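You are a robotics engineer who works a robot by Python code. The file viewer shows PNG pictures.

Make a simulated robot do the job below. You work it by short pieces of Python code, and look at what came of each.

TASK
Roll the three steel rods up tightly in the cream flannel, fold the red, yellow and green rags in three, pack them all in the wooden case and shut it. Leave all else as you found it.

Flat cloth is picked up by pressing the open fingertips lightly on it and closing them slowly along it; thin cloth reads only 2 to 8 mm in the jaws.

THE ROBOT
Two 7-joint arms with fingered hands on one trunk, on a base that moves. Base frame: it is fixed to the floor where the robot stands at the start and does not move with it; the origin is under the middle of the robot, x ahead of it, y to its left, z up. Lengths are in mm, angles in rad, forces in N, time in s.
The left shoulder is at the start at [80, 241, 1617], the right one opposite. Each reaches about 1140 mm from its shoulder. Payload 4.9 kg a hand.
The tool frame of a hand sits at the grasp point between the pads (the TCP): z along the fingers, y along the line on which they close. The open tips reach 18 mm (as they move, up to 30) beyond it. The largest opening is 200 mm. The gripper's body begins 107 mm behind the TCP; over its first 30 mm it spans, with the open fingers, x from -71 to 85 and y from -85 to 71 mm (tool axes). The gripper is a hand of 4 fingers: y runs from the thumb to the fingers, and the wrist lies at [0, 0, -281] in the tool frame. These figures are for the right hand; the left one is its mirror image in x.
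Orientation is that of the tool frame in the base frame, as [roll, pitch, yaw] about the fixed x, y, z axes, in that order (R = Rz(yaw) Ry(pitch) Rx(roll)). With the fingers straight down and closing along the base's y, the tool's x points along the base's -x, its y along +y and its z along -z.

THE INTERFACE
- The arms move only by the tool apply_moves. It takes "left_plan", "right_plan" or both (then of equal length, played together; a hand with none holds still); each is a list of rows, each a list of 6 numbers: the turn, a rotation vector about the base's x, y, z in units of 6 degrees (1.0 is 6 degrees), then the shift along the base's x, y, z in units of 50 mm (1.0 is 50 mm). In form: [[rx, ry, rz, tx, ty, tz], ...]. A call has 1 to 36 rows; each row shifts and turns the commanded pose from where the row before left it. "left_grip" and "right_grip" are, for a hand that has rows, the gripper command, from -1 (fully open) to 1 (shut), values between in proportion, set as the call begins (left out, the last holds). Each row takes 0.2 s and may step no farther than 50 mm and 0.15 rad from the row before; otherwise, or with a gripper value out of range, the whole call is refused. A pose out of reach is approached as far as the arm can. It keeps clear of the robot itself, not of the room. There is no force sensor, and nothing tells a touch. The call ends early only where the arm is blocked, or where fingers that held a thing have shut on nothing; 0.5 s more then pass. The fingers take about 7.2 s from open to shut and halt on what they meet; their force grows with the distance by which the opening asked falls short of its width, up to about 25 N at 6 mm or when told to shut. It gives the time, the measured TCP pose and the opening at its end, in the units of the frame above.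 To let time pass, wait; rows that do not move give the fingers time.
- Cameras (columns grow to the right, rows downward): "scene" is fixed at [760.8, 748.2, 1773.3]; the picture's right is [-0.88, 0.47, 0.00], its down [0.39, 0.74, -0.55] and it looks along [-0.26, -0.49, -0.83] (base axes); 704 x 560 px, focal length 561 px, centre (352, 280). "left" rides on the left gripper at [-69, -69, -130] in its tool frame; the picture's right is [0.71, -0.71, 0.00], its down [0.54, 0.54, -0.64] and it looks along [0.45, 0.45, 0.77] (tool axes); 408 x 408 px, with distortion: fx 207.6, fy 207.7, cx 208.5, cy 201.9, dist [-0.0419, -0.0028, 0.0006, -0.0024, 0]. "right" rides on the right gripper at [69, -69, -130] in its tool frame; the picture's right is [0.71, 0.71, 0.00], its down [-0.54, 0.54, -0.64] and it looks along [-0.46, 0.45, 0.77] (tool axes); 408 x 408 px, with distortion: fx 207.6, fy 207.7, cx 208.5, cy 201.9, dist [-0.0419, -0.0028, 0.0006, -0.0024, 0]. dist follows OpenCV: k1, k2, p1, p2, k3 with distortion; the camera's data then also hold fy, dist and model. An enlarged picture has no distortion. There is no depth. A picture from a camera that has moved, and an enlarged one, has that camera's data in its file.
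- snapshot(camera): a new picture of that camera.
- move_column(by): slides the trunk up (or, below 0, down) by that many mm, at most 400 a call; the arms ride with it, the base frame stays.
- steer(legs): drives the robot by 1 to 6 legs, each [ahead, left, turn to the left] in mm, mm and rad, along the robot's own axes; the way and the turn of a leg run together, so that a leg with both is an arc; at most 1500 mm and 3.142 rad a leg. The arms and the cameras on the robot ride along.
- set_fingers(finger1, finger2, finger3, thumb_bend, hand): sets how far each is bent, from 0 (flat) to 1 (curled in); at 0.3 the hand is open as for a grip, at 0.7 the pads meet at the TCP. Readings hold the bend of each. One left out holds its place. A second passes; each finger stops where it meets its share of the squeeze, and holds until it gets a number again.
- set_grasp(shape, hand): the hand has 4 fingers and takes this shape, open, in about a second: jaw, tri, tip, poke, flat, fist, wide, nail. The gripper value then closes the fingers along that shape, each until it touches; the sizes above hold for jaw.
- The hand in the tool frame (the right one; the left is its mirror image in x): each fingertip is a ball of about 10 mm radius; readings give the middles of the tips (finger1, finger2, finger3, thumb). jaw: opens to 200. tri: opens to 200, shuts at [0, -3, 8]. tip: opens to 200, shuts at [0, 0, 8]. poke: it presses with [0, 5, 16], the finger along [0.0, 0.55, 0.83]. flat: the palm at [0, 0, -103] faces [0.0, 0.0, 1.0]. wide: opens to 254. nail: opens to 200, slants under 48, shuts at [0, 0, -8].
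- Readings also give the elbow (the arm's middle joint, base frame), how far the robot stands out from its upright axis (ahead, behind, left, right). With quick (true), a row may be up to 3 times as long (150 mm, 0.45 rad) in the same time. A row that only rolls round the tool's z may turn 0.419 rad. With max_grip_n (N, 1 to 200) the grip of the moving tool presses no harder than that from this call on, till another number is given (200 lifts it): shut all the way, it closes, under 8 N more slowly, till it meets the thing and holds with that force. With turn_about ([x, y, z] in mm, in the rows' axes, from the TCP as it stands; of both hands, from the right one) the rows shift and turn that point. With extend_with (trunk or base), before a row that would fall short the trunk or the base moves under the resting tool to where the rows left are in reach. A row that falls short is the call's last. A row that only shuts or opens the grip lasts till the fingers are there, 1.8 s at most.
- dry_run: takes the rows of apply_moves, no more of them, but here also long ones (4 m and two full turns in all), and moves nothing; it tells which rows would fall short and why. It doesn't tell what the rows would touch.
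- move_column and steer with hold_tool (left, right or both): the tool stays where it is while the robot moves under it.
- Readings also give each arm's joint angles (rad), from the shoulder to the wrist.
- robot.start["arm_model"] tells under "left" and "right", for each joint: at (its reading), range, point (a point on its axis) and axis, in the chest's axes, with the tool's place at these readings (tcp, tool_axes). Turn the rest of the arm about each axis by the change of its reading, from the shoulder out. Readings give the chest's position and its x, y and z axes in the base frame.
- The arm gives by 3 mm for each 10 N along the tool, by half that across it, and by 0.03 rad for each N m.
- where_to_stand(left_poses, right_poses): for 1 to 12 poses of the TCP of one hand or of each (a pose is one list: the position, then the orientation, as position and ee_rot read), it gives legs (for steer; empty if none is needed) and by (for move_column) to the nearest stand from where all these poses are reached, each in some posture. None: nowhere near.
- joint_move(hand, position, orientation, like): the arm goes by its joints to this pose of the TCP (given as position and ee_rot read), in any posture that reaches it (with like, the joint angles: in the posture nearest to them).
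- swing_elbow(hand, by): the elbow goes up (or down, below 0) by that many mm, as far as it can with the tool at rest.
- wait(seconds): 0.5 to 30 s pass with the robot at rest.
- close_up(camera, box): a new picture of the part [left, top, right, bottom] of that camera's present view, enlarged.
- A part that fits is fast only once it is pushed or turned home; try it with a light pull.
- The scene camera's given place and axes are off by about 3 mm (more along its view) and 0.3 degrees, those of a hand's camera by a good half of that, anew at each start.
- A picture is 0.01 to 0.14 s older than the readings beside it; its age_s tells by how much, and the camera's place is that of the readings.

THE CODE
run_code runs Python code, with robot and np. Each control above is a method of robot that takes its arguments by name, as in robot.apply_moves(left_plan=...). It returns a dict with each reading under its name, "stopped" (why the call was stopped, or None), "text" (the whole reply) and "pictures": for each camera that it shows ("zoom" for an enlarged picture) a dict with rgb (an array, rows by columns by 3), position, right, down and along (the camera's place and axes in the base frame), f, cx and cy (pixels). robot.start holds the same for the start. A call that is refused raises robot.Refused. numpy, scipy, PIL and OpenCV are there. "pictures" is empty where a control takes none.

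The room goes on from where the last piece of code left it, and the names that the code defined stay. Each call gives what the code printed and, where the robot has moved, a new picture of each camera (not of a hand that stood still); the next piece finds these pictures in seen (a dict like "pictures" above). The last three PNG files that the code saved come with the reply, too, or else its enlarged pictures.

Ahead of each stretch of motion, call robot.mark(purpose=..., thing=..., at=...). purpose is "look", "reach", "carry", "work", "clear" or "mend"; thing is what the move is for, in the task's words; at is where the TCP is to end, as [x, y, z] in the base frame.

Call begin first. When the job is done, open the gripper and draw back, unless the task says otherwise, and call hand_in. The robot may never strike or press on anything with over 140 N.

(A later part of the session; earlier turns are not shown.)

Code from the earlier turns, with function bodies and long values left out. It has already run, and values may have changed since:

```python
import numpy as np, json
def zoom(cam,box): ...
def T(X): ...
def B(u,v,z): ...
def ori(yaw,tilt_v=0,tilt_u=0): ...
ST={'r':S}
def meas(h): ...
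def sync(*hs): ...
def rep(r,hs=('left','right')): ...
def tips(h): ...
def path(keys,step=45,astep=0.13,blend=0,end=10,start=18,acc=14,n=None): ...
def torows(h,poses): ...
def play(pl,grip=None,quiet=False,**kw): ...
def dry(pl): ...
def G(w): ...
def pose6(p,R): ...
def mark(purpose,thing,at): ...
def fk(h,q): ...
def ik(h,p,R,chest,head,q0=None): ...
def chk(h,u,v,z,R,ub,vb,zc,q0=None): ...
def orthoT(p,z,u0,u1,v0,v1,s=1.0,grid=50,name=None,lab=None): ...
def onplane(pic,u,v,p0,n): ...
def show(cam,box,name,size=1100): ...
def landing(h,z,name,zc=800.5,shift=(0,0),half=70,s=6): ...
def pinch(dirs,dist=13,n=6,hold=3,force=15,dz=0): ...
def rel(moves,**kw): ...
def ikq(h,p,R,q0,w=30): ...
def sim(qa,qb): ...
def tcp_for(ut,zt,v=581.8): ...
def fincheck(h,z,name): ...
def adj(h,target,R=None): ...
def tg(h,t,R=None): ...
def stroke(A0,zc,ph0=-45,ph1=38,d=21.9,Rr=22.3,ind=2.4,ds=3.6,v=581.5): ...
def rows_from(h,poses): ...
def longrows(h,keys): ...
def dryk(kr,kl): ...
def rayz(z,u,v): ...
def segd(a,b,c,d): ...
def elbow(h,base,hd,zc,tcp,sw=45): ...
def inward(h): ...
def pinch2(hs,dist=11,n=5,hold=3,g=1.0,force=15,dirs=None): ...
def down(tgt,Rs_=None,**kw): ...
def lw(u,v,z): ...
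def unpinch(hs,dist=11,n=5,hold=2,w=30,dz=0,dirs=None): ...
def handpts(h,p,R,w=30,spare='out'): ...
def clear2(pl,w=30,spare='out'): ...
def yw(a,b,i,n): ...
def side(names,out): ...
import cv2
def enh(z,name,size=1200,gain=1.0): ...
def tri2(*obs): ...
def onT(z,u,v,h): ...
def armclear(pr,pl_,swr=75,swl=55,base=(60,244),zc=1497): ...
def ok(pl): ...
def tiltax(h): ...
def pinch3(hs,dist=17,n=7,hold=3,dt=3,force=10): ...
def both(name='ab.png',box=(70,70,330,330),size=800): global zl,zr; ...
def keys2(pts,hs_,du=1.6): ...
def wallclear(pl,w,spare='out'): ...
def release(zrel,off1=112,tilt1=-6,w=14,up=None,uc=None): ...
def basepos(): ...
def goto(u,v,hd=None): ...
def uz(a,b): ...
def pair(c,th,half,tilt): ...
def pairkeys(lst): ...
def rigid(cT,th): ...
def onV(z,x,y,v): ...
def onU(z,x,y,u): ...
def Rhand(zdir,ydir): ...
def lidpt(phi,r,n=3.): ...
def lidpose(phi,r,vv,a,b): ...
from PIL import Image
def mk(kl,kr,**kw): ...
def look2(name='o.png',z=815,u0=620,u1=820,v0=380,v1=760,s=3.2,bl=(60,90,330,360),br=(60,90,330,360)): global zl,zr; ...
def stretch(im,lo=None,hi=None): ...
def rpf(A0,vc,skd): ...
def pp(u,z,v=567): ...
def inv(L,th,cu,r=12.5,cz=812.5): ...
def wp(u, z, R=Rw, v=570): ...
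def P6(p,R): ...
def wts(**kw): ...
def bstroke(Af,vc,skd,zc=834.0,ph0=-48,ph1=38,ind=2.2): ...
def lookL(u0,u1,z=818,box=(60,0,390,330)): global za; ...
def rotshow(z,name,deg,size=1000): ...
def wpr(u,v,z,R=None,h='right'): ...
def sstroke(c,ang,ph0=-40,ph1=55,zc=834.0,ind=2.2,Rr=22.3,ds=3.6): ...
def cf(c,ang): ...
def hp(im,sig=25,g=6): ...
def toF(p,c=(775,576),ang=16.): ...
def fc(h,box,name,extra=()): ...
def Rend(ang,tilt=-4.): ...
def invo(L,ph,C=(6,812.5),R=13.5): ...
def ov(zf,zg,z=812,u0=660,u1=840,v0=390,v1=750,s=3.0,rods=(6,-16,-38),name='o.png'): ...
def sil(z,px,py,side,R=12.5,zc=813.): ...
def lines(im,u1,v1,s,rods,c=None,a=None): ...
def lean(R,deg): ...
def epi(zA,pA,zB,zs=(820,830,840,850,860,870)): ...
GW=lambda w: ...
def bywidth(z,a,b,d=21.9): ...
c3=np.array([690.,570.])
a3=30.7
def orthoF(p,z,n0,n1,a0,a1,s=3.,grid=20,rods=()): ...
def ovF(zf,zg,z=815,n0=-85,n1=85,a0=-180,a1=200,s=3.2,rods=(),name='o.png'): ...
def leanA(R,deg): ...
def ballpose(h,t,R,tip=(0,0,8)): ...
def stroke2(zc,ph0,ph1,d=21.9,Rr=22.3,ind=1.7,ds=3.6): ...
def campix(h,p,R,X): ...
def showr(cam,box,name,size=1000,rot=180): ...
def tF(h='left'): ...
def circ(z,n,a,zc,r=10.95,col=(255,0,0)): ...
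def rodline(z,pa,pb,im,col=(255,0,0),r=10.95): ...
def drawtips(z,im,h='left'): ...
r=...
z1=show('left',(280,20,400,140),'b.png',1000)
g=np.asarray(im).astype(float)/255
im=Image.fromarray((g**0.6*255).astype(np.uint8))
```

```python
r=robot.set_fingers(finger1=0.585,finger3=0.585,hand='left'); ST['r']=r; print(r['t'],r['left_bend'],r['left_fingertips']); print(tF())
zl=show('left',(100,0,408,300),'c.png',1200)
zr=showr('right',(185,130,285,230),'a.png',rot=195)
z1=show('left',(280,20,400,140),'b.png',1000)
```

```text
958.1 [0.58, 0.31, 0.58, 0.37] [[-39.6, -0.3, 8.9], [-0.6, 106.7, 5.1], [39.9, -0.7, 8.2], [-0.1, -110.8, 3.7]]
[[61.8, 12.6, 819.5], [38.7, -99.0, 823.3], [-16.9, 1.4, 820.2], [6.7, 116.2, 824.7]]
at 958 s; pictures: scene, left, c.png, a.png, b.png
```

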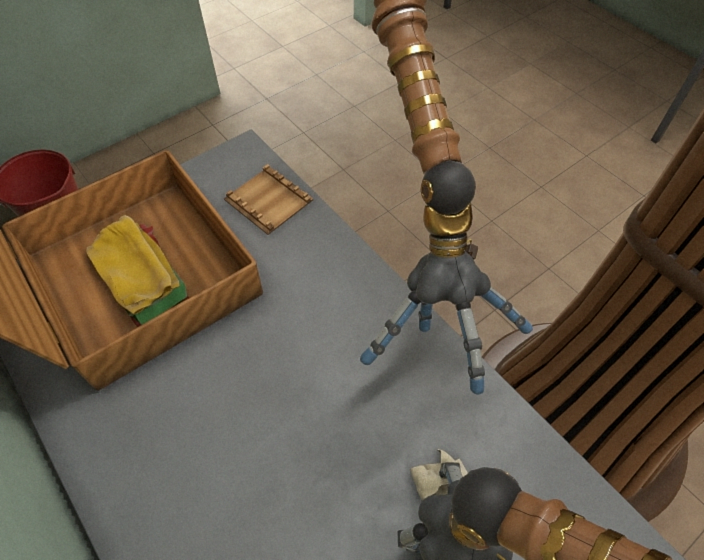

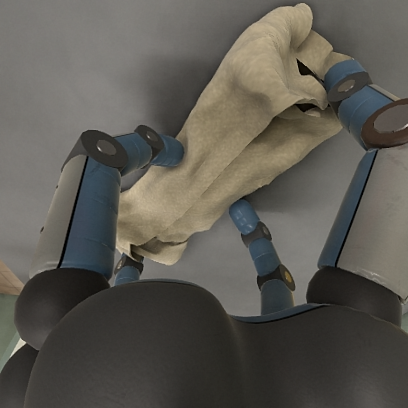

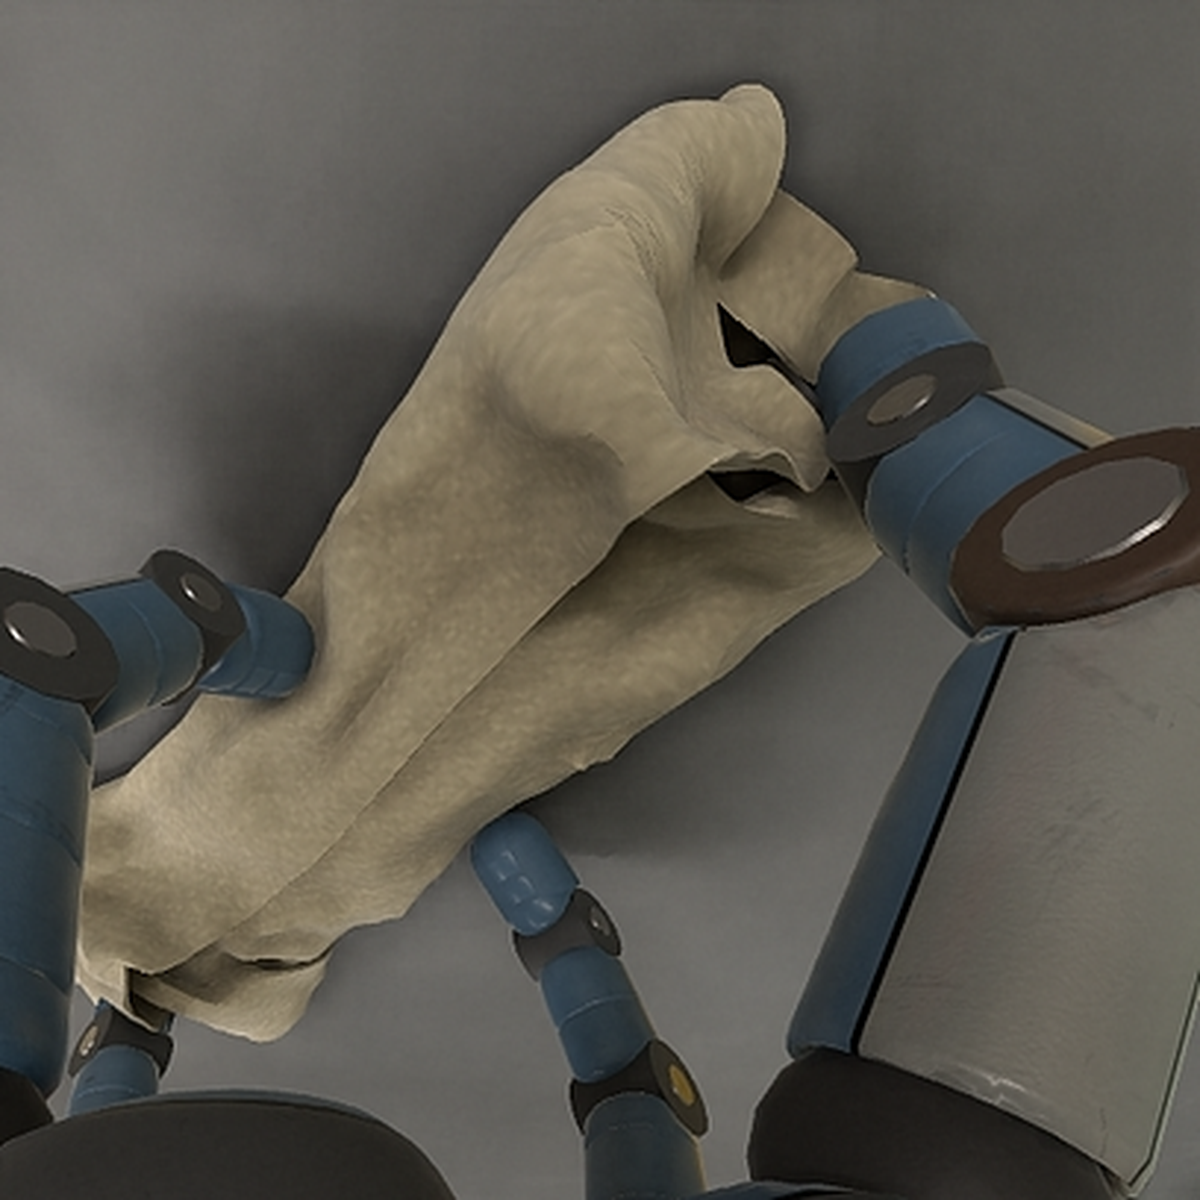

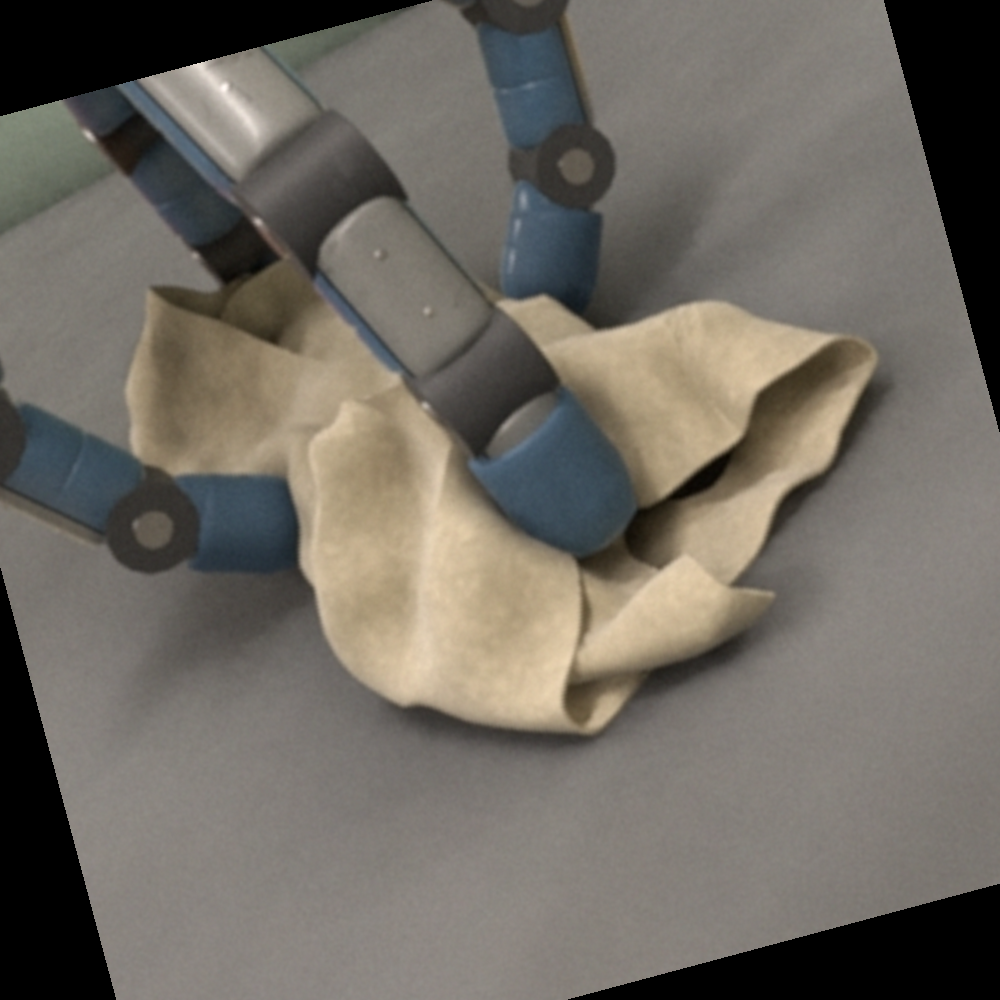

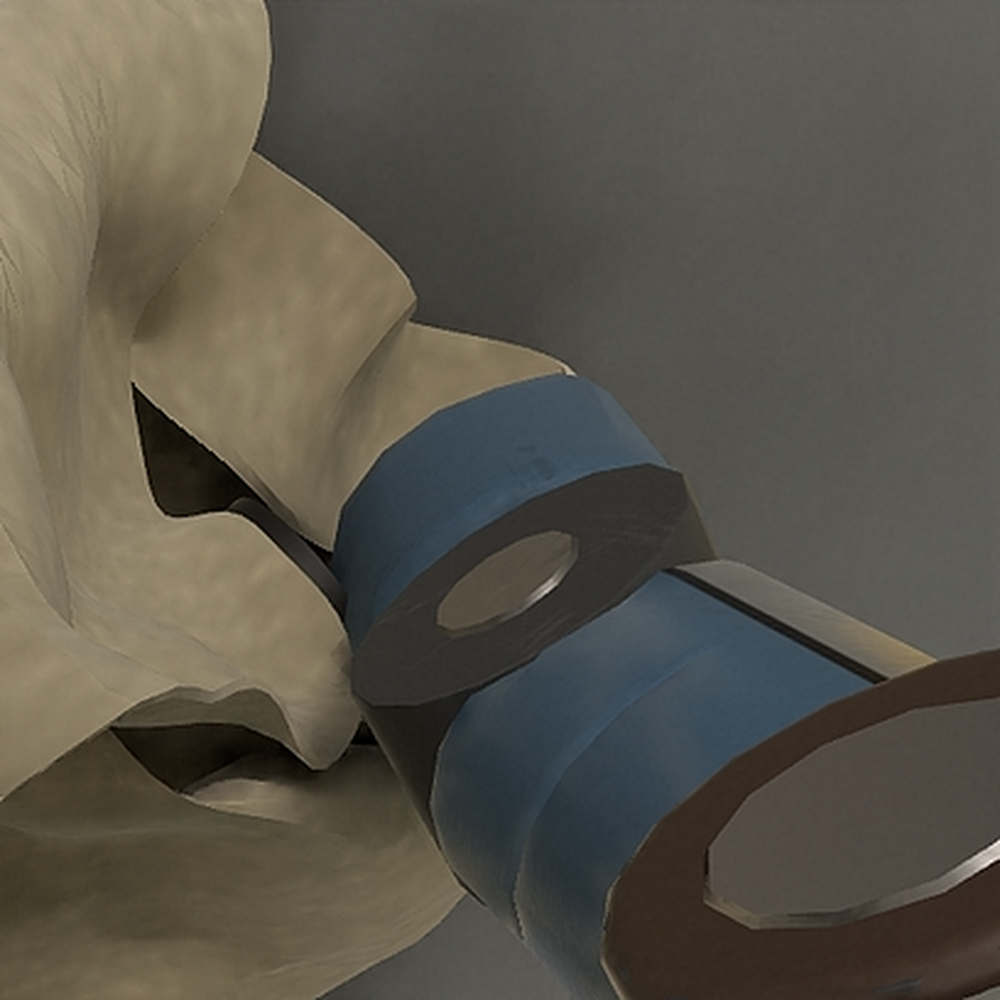

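```python
r=robot.set_fingers(finger1=0.625,finger3=0.625,hand='left'); ST['r']=r; print(r['t'],r['left_bend'],r['left_fingertips']); print(tF())
zl=show('left',(100,0,408,300),'c.png',1200)
zr=showr('right',(185,130,285,230),'a.png',rot=195)
```

```text
959.4 [0.59, 0.31, 0.64, 0.36] [[-36.0, 0.6, 11.0], [0.3, 109.6, 4.9], [25.6, -0.5, 7.5], [0.2, -110.5, 4.2]]
[[57.2, 10.9, 820.6], [37.1, -102.2, 826.8], [-3.9, 3.1, 824.3], [5.3, 115.6, 827.5]]
at 960 s; pictures: scene, left, c.png, a.png
```

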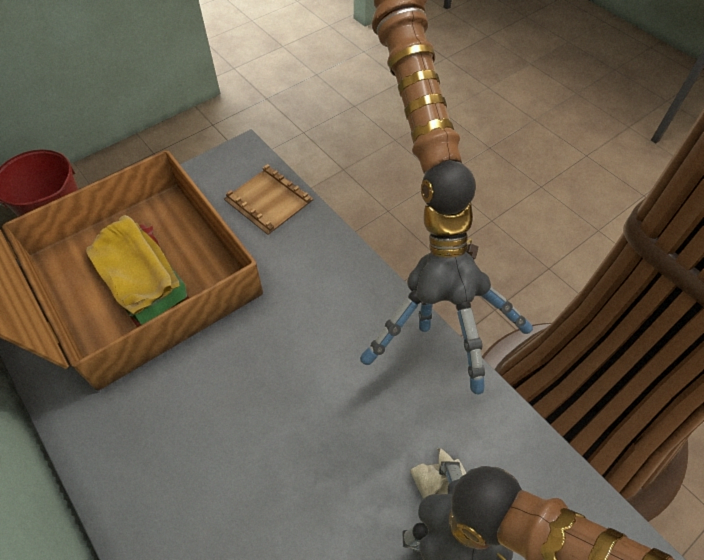

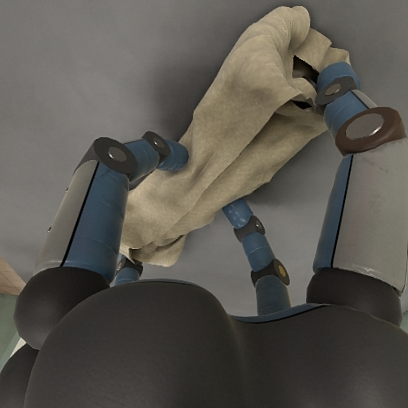

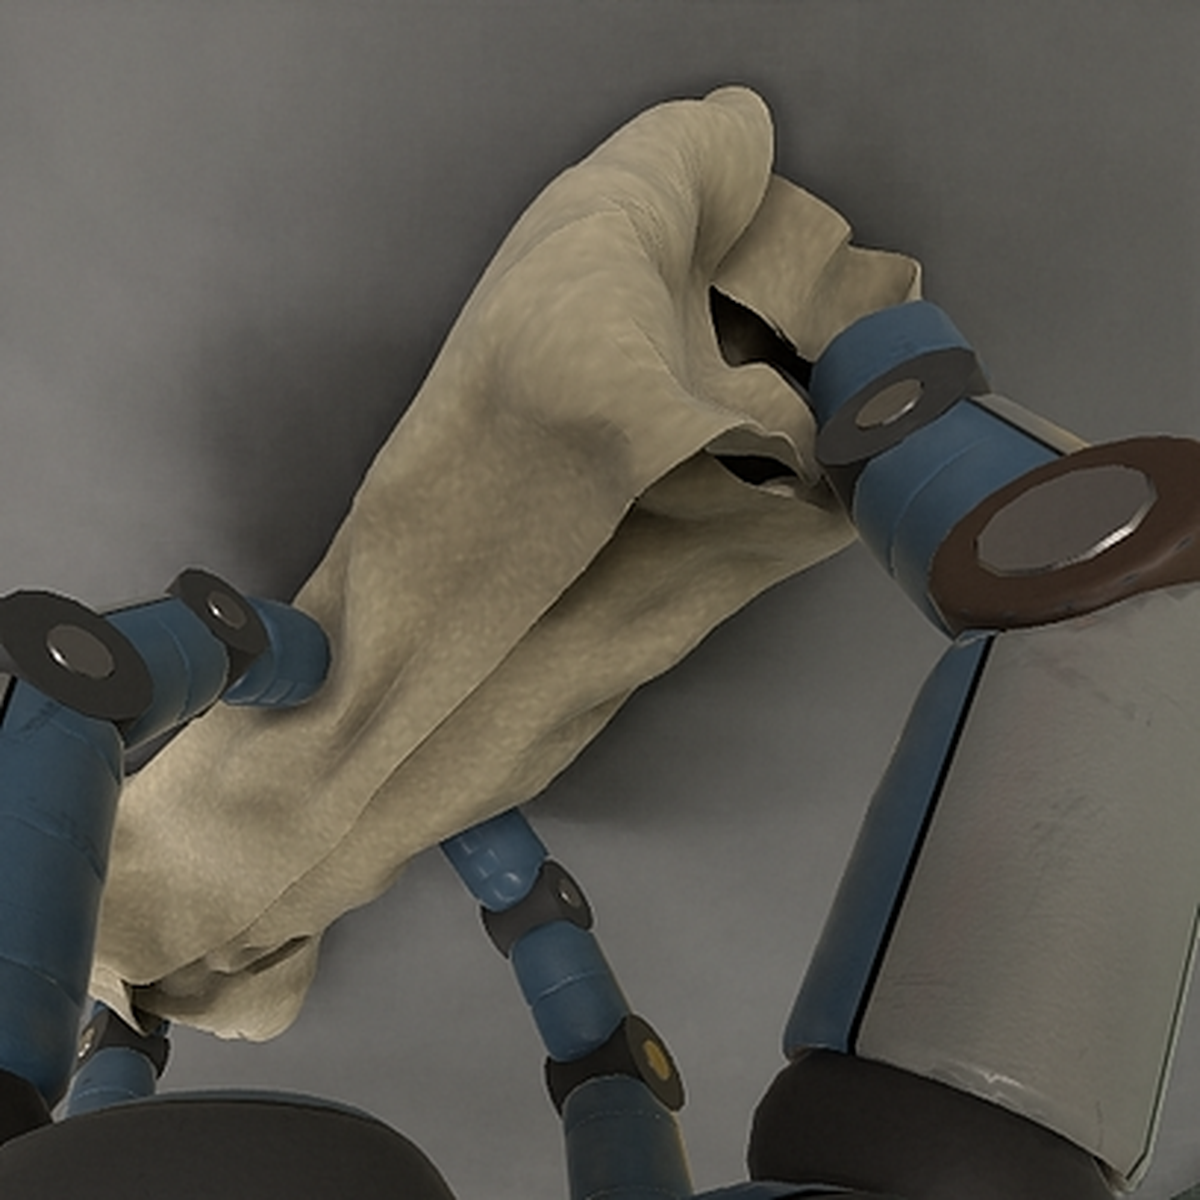

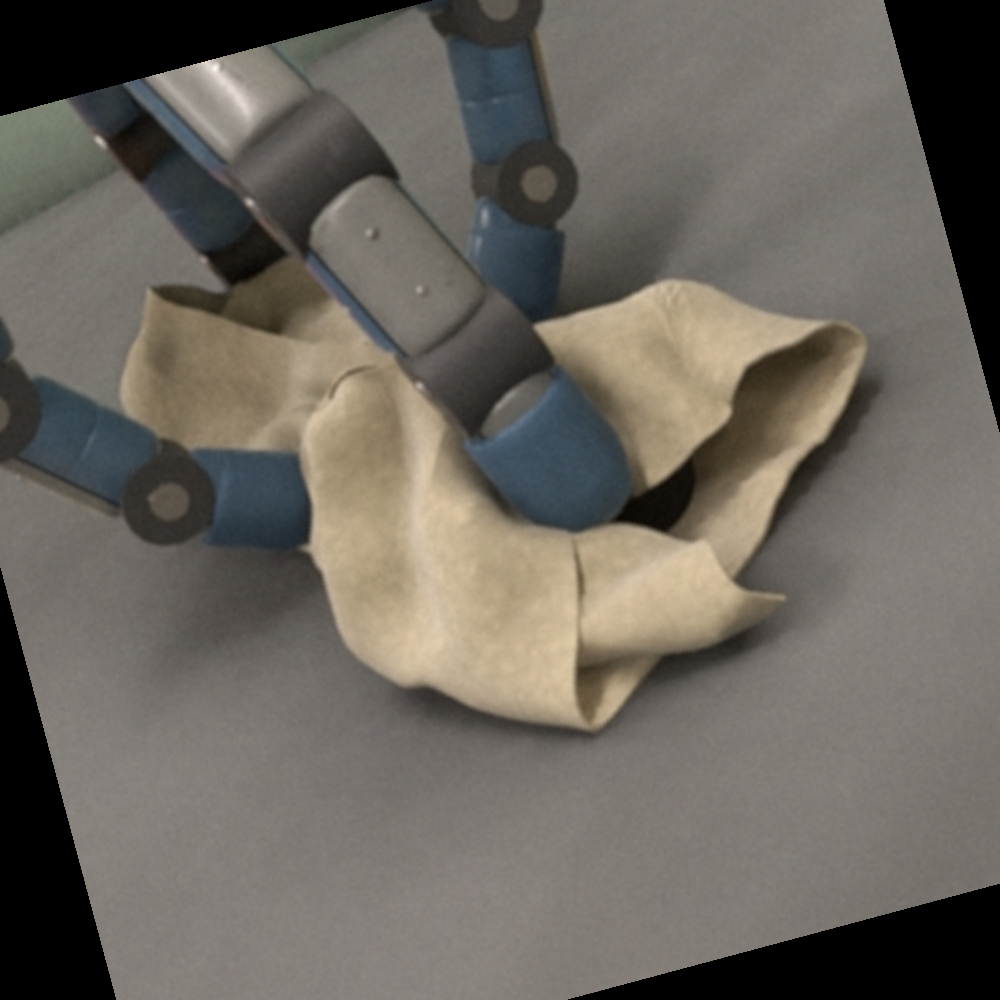

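```python
r=play(rel({'left':[(0,0,9)]},n=5,start=2,acc=0,end=2,step=2)); print(r['t'],r['left_bend'],r['left_fingertips']); print(tF())
zl=show('left',(100,0,408,300),'c.png',1200)
zr=showr('right',(185,130,285,230),'a.png',rot=195)
```

```text
left t=962.1 T [673.3 587.4 837. ] err [ 1.4 -0.7 -1.7] rot err 0.1 w 100.0 fingers bend [0.62, 0.31, 0.62, 0.34] q [0.391, 1.262, -2.119, 1.518, 1.237, -1.031, -0.939]
962.1 [0.62, 0.31, 0.62, 0.34] [[-30.3, 0.4, 7.9], [0.2, 108.4, 5.4], [29.5, -0.1, 9.9], [0.0, -110.3, 7.5]]
[[53.3, 10.4, 829.0], [38.7, -100.9, 831.6], [-6.0, 2.2, 827.2], [7.3, 115.5, 829.5]]
at 962 s; pictures: scene, left, c.png, a.png
```

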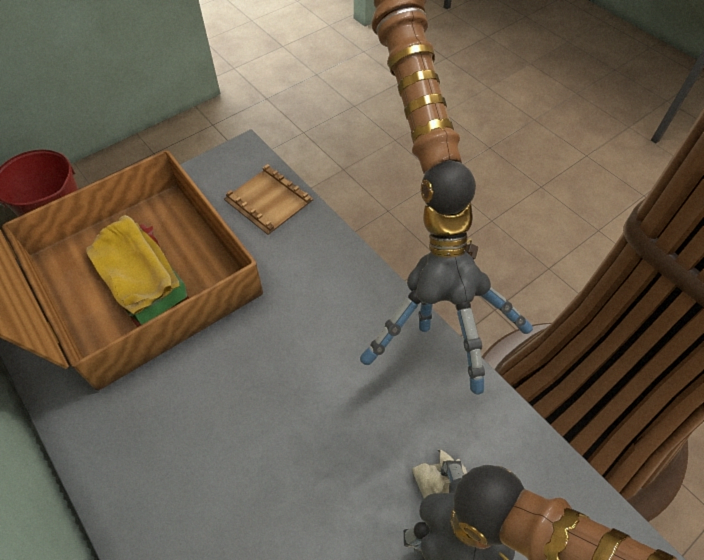

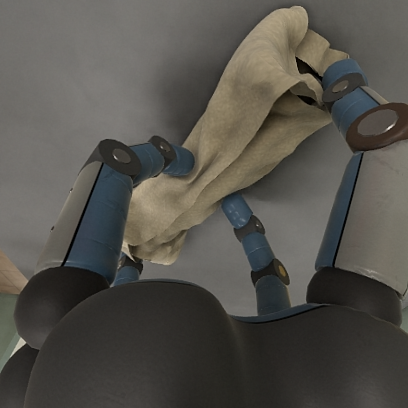

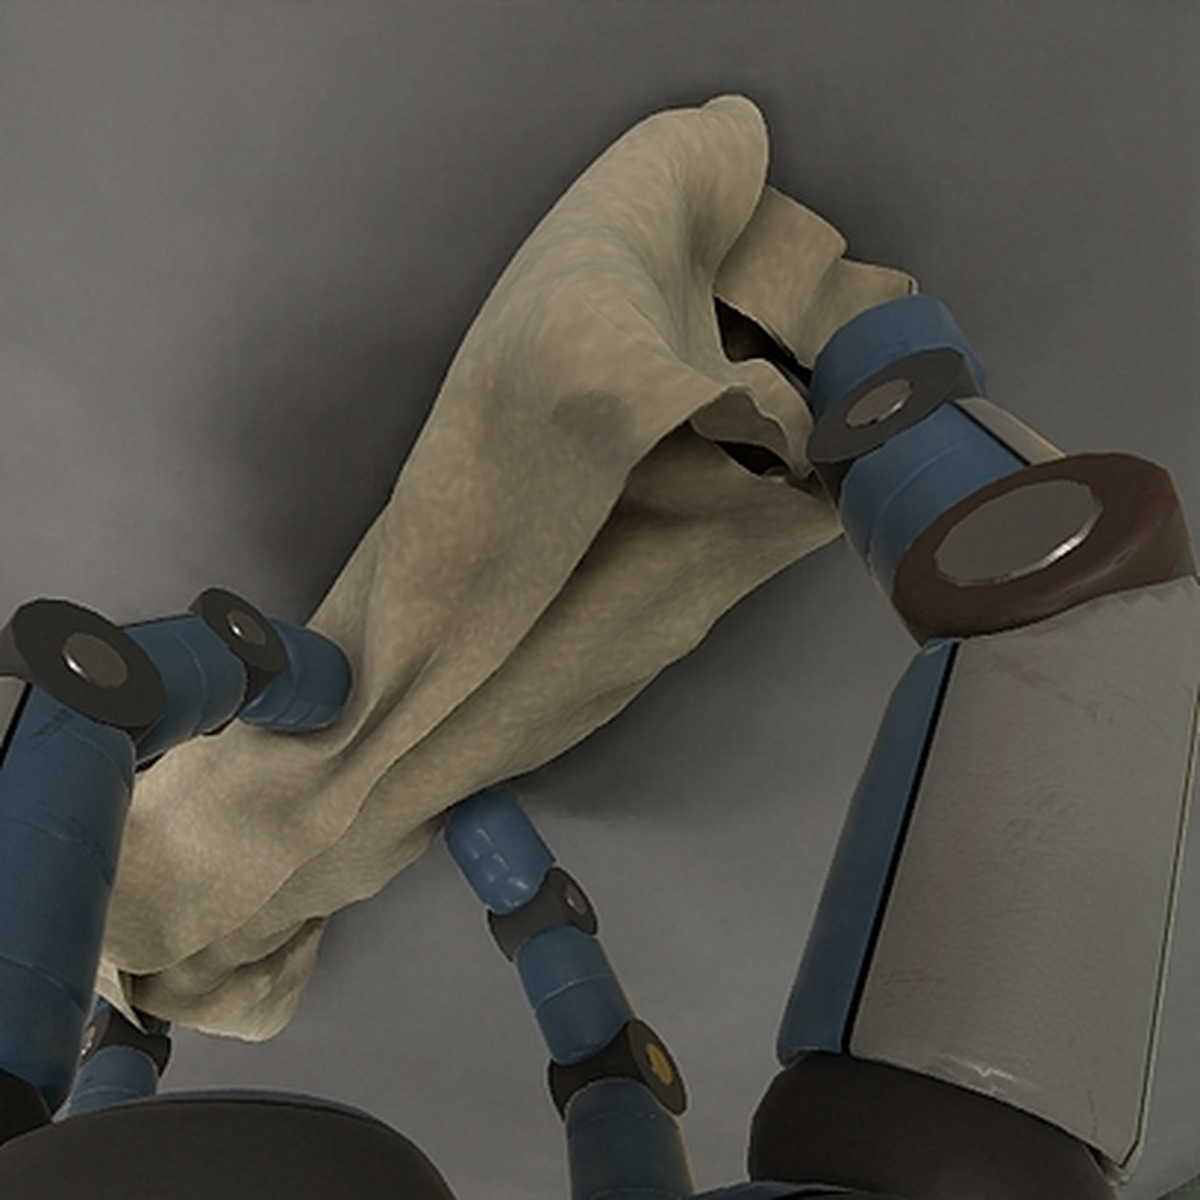

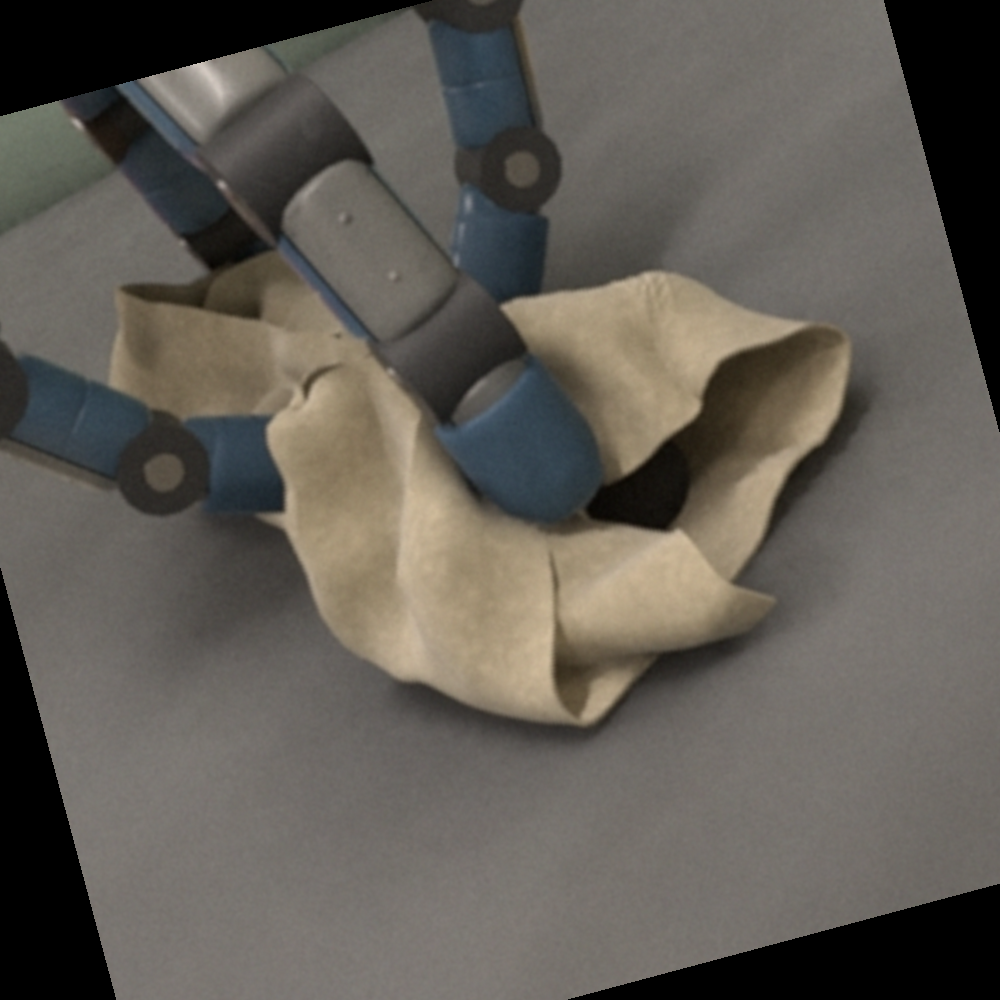

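```python
r=robot.set_fingers(finger1=0.68,finger3=0.68,hand='left'); ST['r']=r; print(r['t'],r['left_bend'],r['left_fingertips']); print(tF())
r=play(rel({'left':[(0,0,7)]},n=4,start=2,acc=0,end=2,step=2)); print(r['t'],r['left_bend'],r['left_fingertips']); print(tF())
zl=show('left',(100,0,408,300),'c.png',1200)
zr=showr('right',(185,130,285,230),'a.png',rot=195)
```

```text
963.4 [0.64, 0.3, 0.66, 0.32] [[-21.8, -0.2, 11.1], [0.9, 110.3, 5.0], [19.3, -0.2, 10.6], [-0.3, -109.3, 8.3]]
[[43.8, 9.9, 829.3], [37.5, -102.8, 834.2], [3.1, 3.8, 829.8], [6.5, 114.6, 833.3]]
left t=964.9 T [673.4 587.8 844. ] err [ 1.6 -0.4 -1.7] rot err 0.1 w 95.2 fingers bend [0.65, 0.3, 0.65, 0.33] q [0.396, 1.271, -2.112, 1.532, 1.241, -1.04, -0.935]
964.9 [0.65, 0.3, 0.65, 0.33] [[-21.8, -0.2, 11.1], [0.1, 111.1, 4.5], [19.3, -0.2, 10.6], [-0.2, -107.9, 8.8]]
[[44.8, 10.2, 832.9], [39.3, -103.1, 839.5], [4.1, 4.2, 833.4], [7.8, 113.6, 835.2]]
at 965 s; pictures: scene, left, c.png, a.png
```

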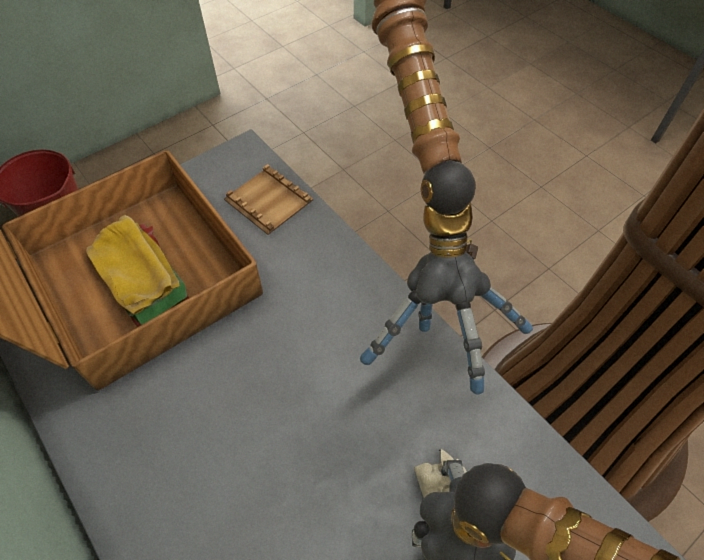

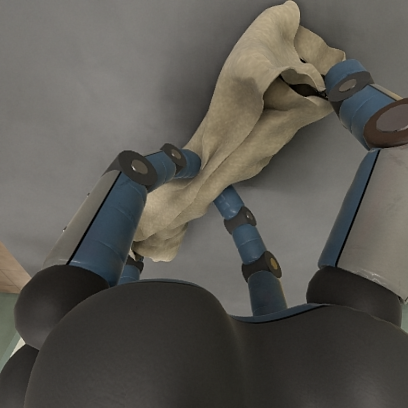

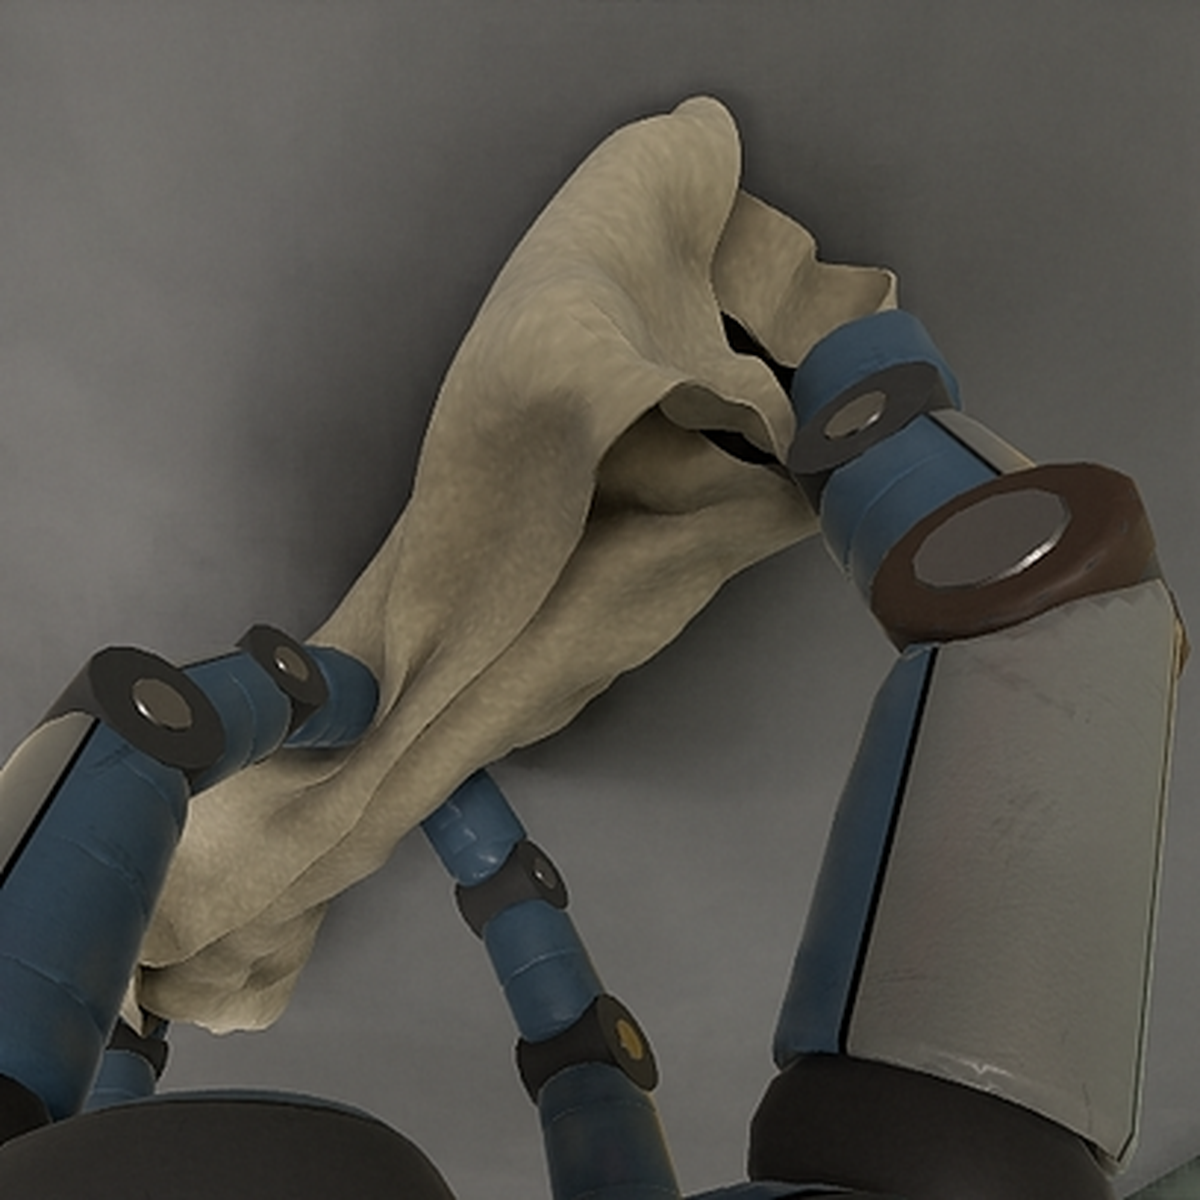

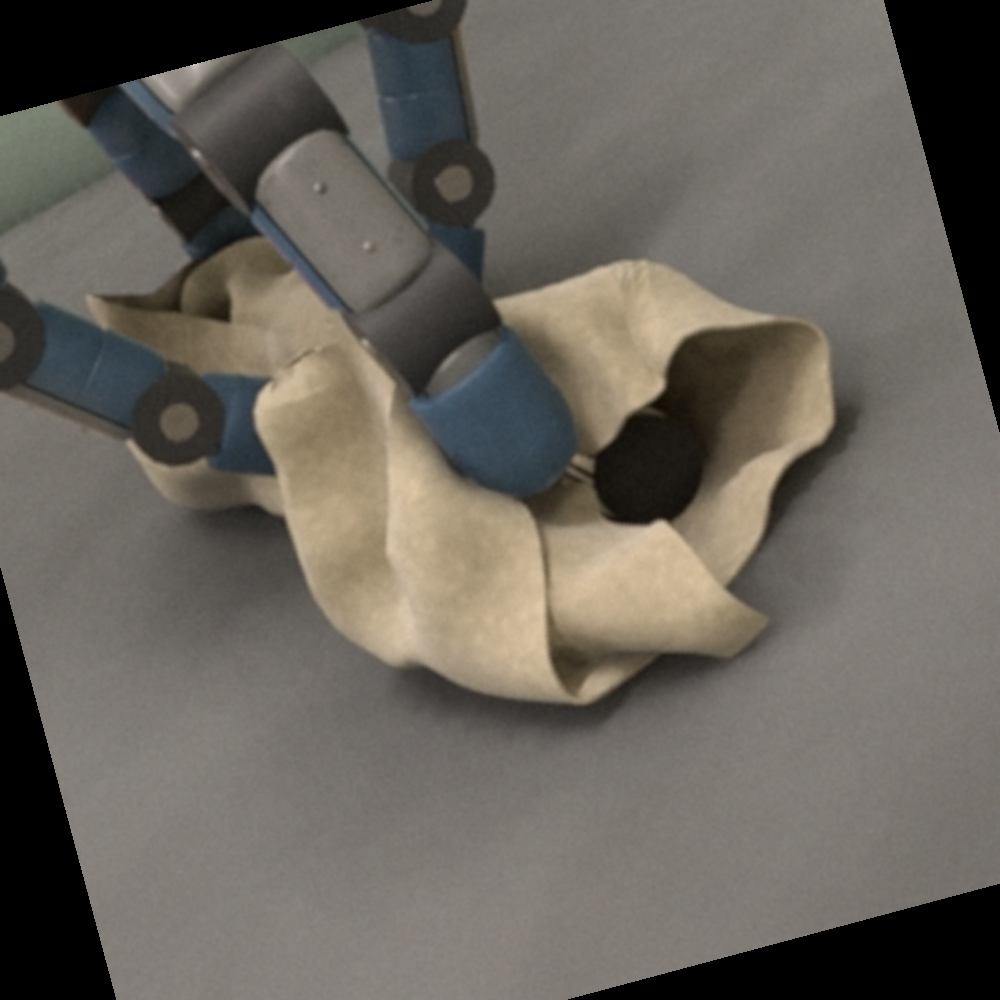

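```python
def face(z,px,py,a):
    p1=onT(z,px,py,810);p2=onT(z,px,py,850); f1=toF(p1,c3,a3);f2=toF(p2,c3,a3); t=(a-f1[1])/(f2[1]-f1[1]); return np.round([f1[0]+t*(f2[0]-f1[0]),810+40*t],1)
def darkface(z):
    g=z['rgb'].astype(float).mean(2); m=(g<32).astype(np.uint8); m=cv2.morphologyEx(m,cv2.MORPH_OPEN,np.ones((5,5),np.uint8)); n,lab,st,ce=cv2.connectedComponentsWithStats(m)
    return [(np.round(ce[i]*z['k']).tolist(),int(st[i,4]*z['k']**2)) for i in range(1,n) if st[i,4]*z['k']**2>800]
d=darkface(zr); print(d,[face(zr,*c,-98) for c,_ in d])
r=play(rel({'left':[(0,0,15)]},n=6,start=3,acc=0,end=3,step=3)); print(r['t'],r['left_bend'],r['left_fingertips']); print(tF())
zr=showr('right',(185,130,285,230),'a.png',rot=195); d=darkface(zr); print(d,[face(zr,*c,-98) for c,_ in d])
zl=show('left',(100,0,408,300),'c.png',1200)
```

```text
[([339.0, 496.0], 10656), ([718.0, 862.0], 2438), ([789.0, 989.0], 853)] [array([ 19.4, 814.1]), array([ 55. , 904.5]), array([ 57. , 927.4])]
left t=967.0 T [673.7 586.7 859.5] err [ 1.8 -1.4 -1.2] rot err 0.1 w 89.8 fingers bend [0.68, 0.38, 0.68, 0.35] q [0.398, 1.299, -2.11, 1.562, 1.257, -1.047, -0.923]
967.0 [0.68, 0.38, 0.68, 0.35] [[-14.6, -0.2, 8.2], [0.6, 90.1, 7.3], [14.1, 0.3, 7.5], [-0.2, -103.6, 7.4]]
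[[37.0, 8.3, 851.3], [35.0, -83.2, 852.2], [8.6, 3.7, 852.0], [7.7, 108.6, 852.1]]
[([729.0, 897.0], 2703)] [array([ 54.2, 910.4])]
at 967 s; pictures: scene, left, a.png, c.png
```

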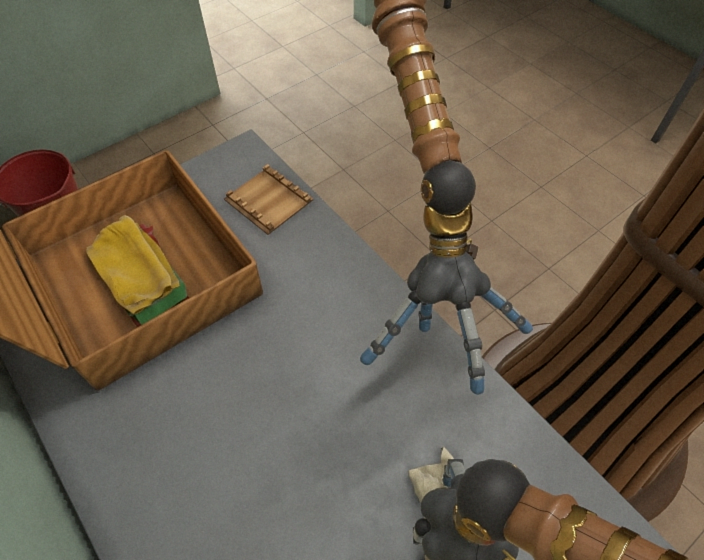

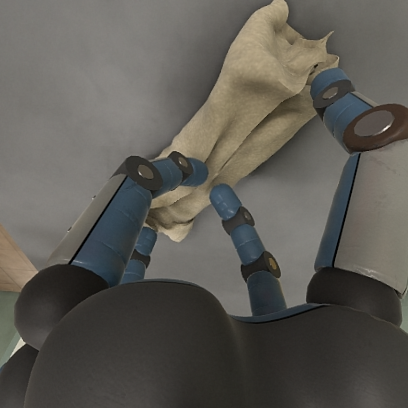

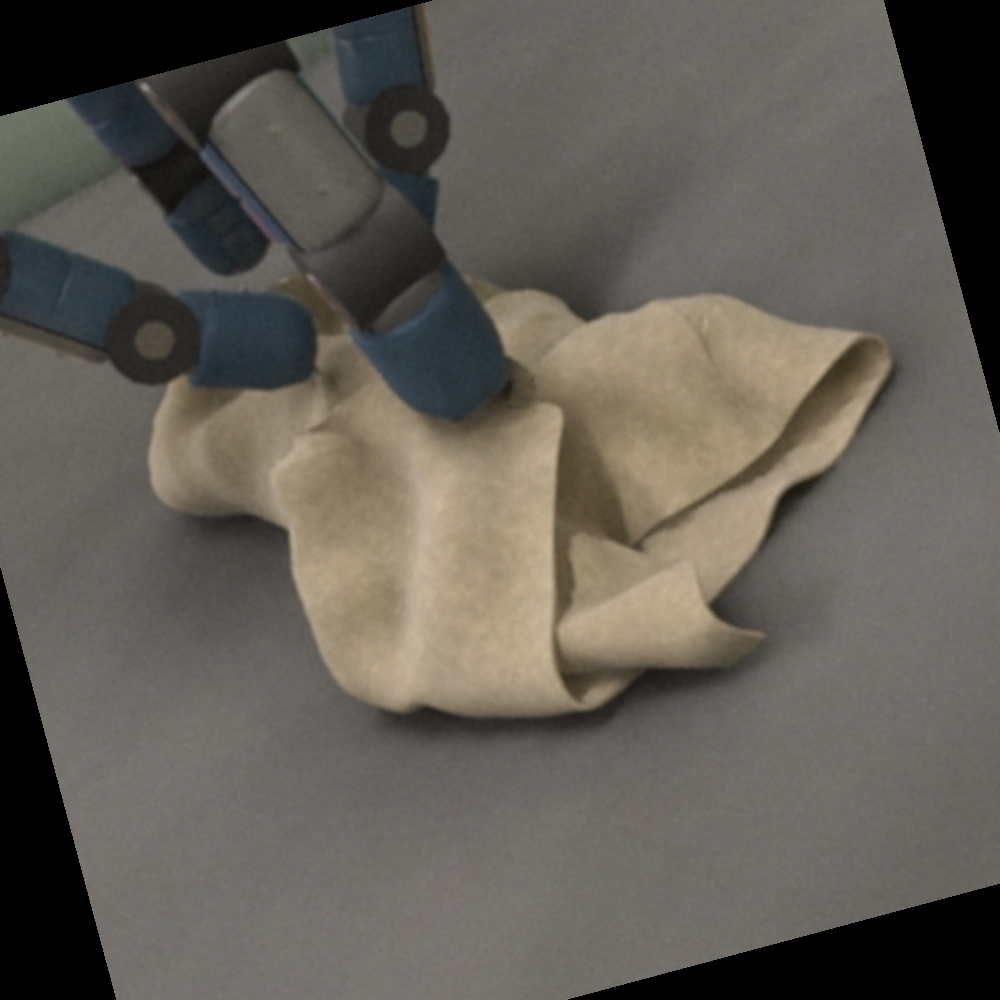

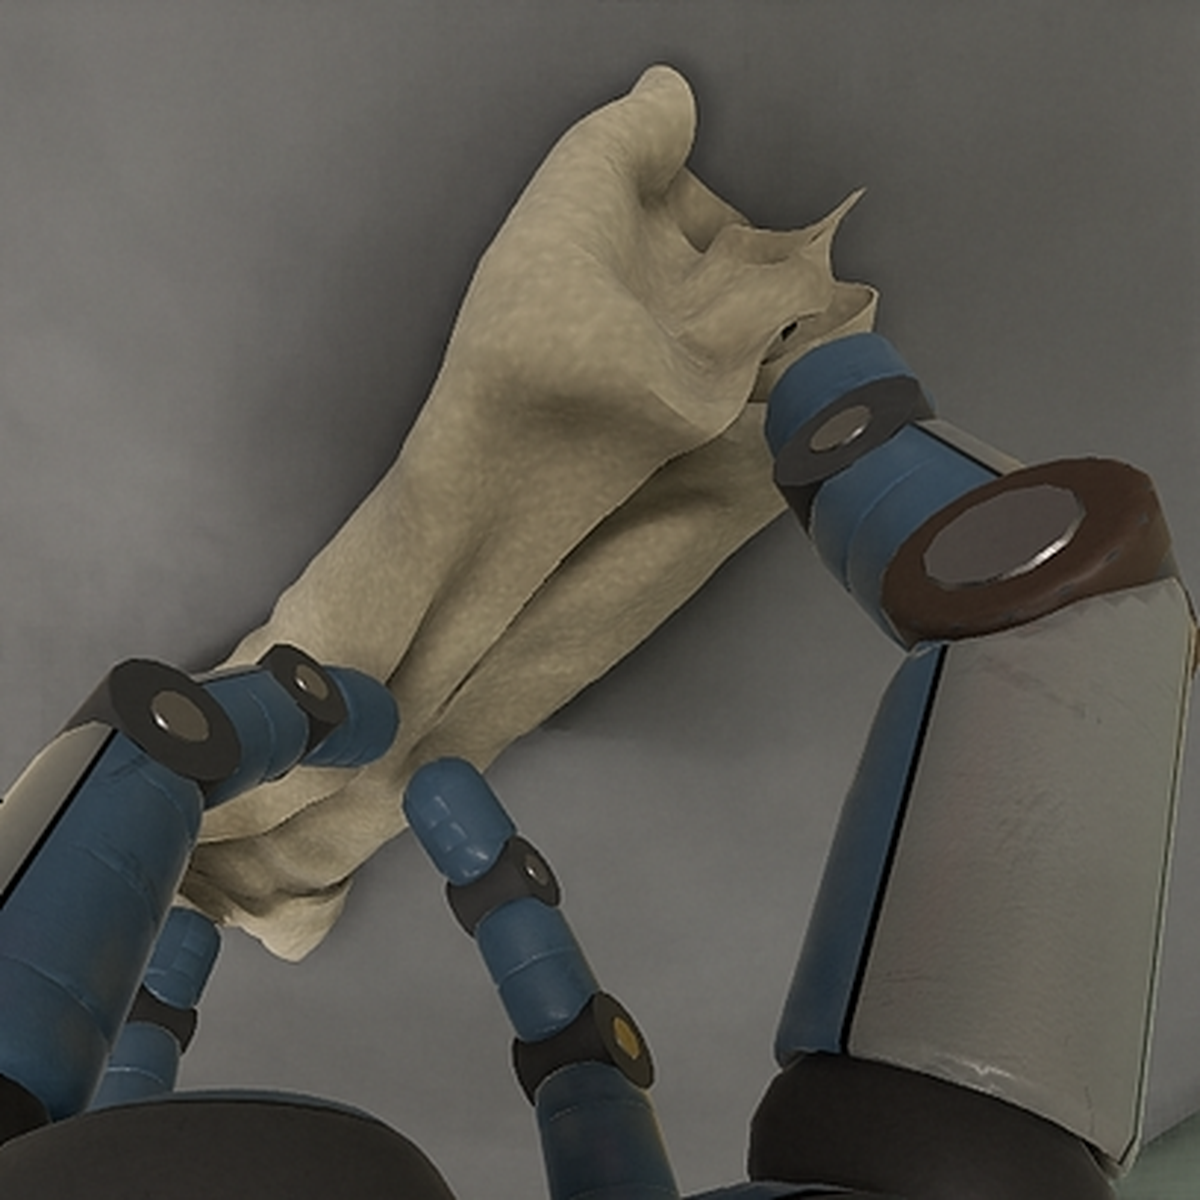

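```python
def scan(name,v,d=0):
    if isinstance(v,dict) and 'left_fingertips' in v:
        for h in ('left','right'): print(name,v.get('t'),h,v[h+'_shape'],v[h+'_grip_width'],v[h+'_bend'],v[h+'_fingertips'])
    elif isinstance(v,(list,tuple)) and d<1 and len(v)<50:
        for i,x in enumerate(v): scan(name+'[%d]'%i,x,d+1)
for k,v in list(globals().items()): scan(k,v)
print([k for k in robot.start.keys()])
print(robot.start['text'][:2500])
zl=zoom('left',(100,0,408,300))
im=orthoF(zl,820,-50,100,-160,160,3.8,rods=[]); stretch(im).save('o.png')
```

```text
S 0.0 left jaw 199.9 [0.3, 0.3, 0.3, 0.3] [[-109.4, -0.1, 8.0], [-1.1, 110.0, 7.8], [110.2, -0.1, 8.0], [-0.4, -109.9, 7.8]]
S 0.0 right jaw 199.9 [0.3, 0.3, 0.3, 0.3] [[109.1, -0.4, 8.0], [-0.2, 108.6, 8.2], [-108.2, 0.2, 7.9], [-0.3, -109.6, 7.5]]
r 967.0 left fingers 89.8 [0.68, 0.38, 0.68, 0.35] [[-14.6, -0.2, 8.2], [0.6, 90.1, 7.3], [14.1, 0.3, 7.5], [-0.2, -103.6, 7.4]]
r 967.0 right tip 199.0 [0.0, 0.3, 0.0, 0.3] [[146.1, -0.1, -12.6], [0.4, 108.8, 7.7], [-144.3, -0.1, -11.1], [-0.1, -110.1, 7.9]]
['stopped', 'text', 't', 'left_position', 'left_ee_rot', 'left_grip_width', 'left_shape', 'left_bend', 'left_fingertips', 'left_joint angles', 'left_elbow', 'right_position', 'right_ee_rot', 'right_grip_width', 'right_shape', 'right_bend', 'right_fingertips', 'right_joint angles', 'right_elbow', 'trunk travel left (down, up)', 'robot x, y, heading', 'stands out', 'chest position', 'chest axes', 'pictures', 'arm_model']
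t: 0.0
left_position: [420.3, 410.0, 1023.3]
left_ee_rot: [-3.142, -0.002, -3.142]
left_grip_width: 199.9
left_shape: jaw
left_bend: [0.3, 0.3, 0.3, 0.3]
left_fingertips: [[-109.4, -0.1, 8.0], [-1.1, 110.0, 7.8], [110.2, -0.1, 8.0], [-0.4, -109.9, 7.8]]
left_joint angles: [-1.262, -0.784, 1.124, 2.133, 0.696, -1.688, 1.957]
left_elbow: [23.0, 541.0, 1288.0]
right_position: [689.9, -480.3, 1043.5]
right_ee_rot: [3.14, -0.002, 3.142]
right_grip_width: 199.9
right_shape: jaw
right_bend: [0.3, 0.3, 0.3, 0.3]
right_fingertips: [[109.1, -0.4, 8.0], [-0.2, 108.6, 8.2], [-108.2, 0.2, 7.9], [-0.3, -109.6, 7.5]]
right_joint angles: [1.07, 0.798, -1.243, 1.391, 0.749, -1.672, -1.428]
right_elbow: [273.0, -511.0, 1314.0]
trunk travel left (down, up): [-635.0, 205.0]
robot x, y, heading: [0.8, -3.7, -0.0]
stands out: [810.0, 300.0, 630.0, 600.0]
chest position: [4.9, -0.1, 1617.0]
chest axes: [[1.0, 0.0, -0.003], [0.0, 1.0, 0.0001], [0.003, -0.0001, 1.0]]
at 967 s; pictures: o.png
```

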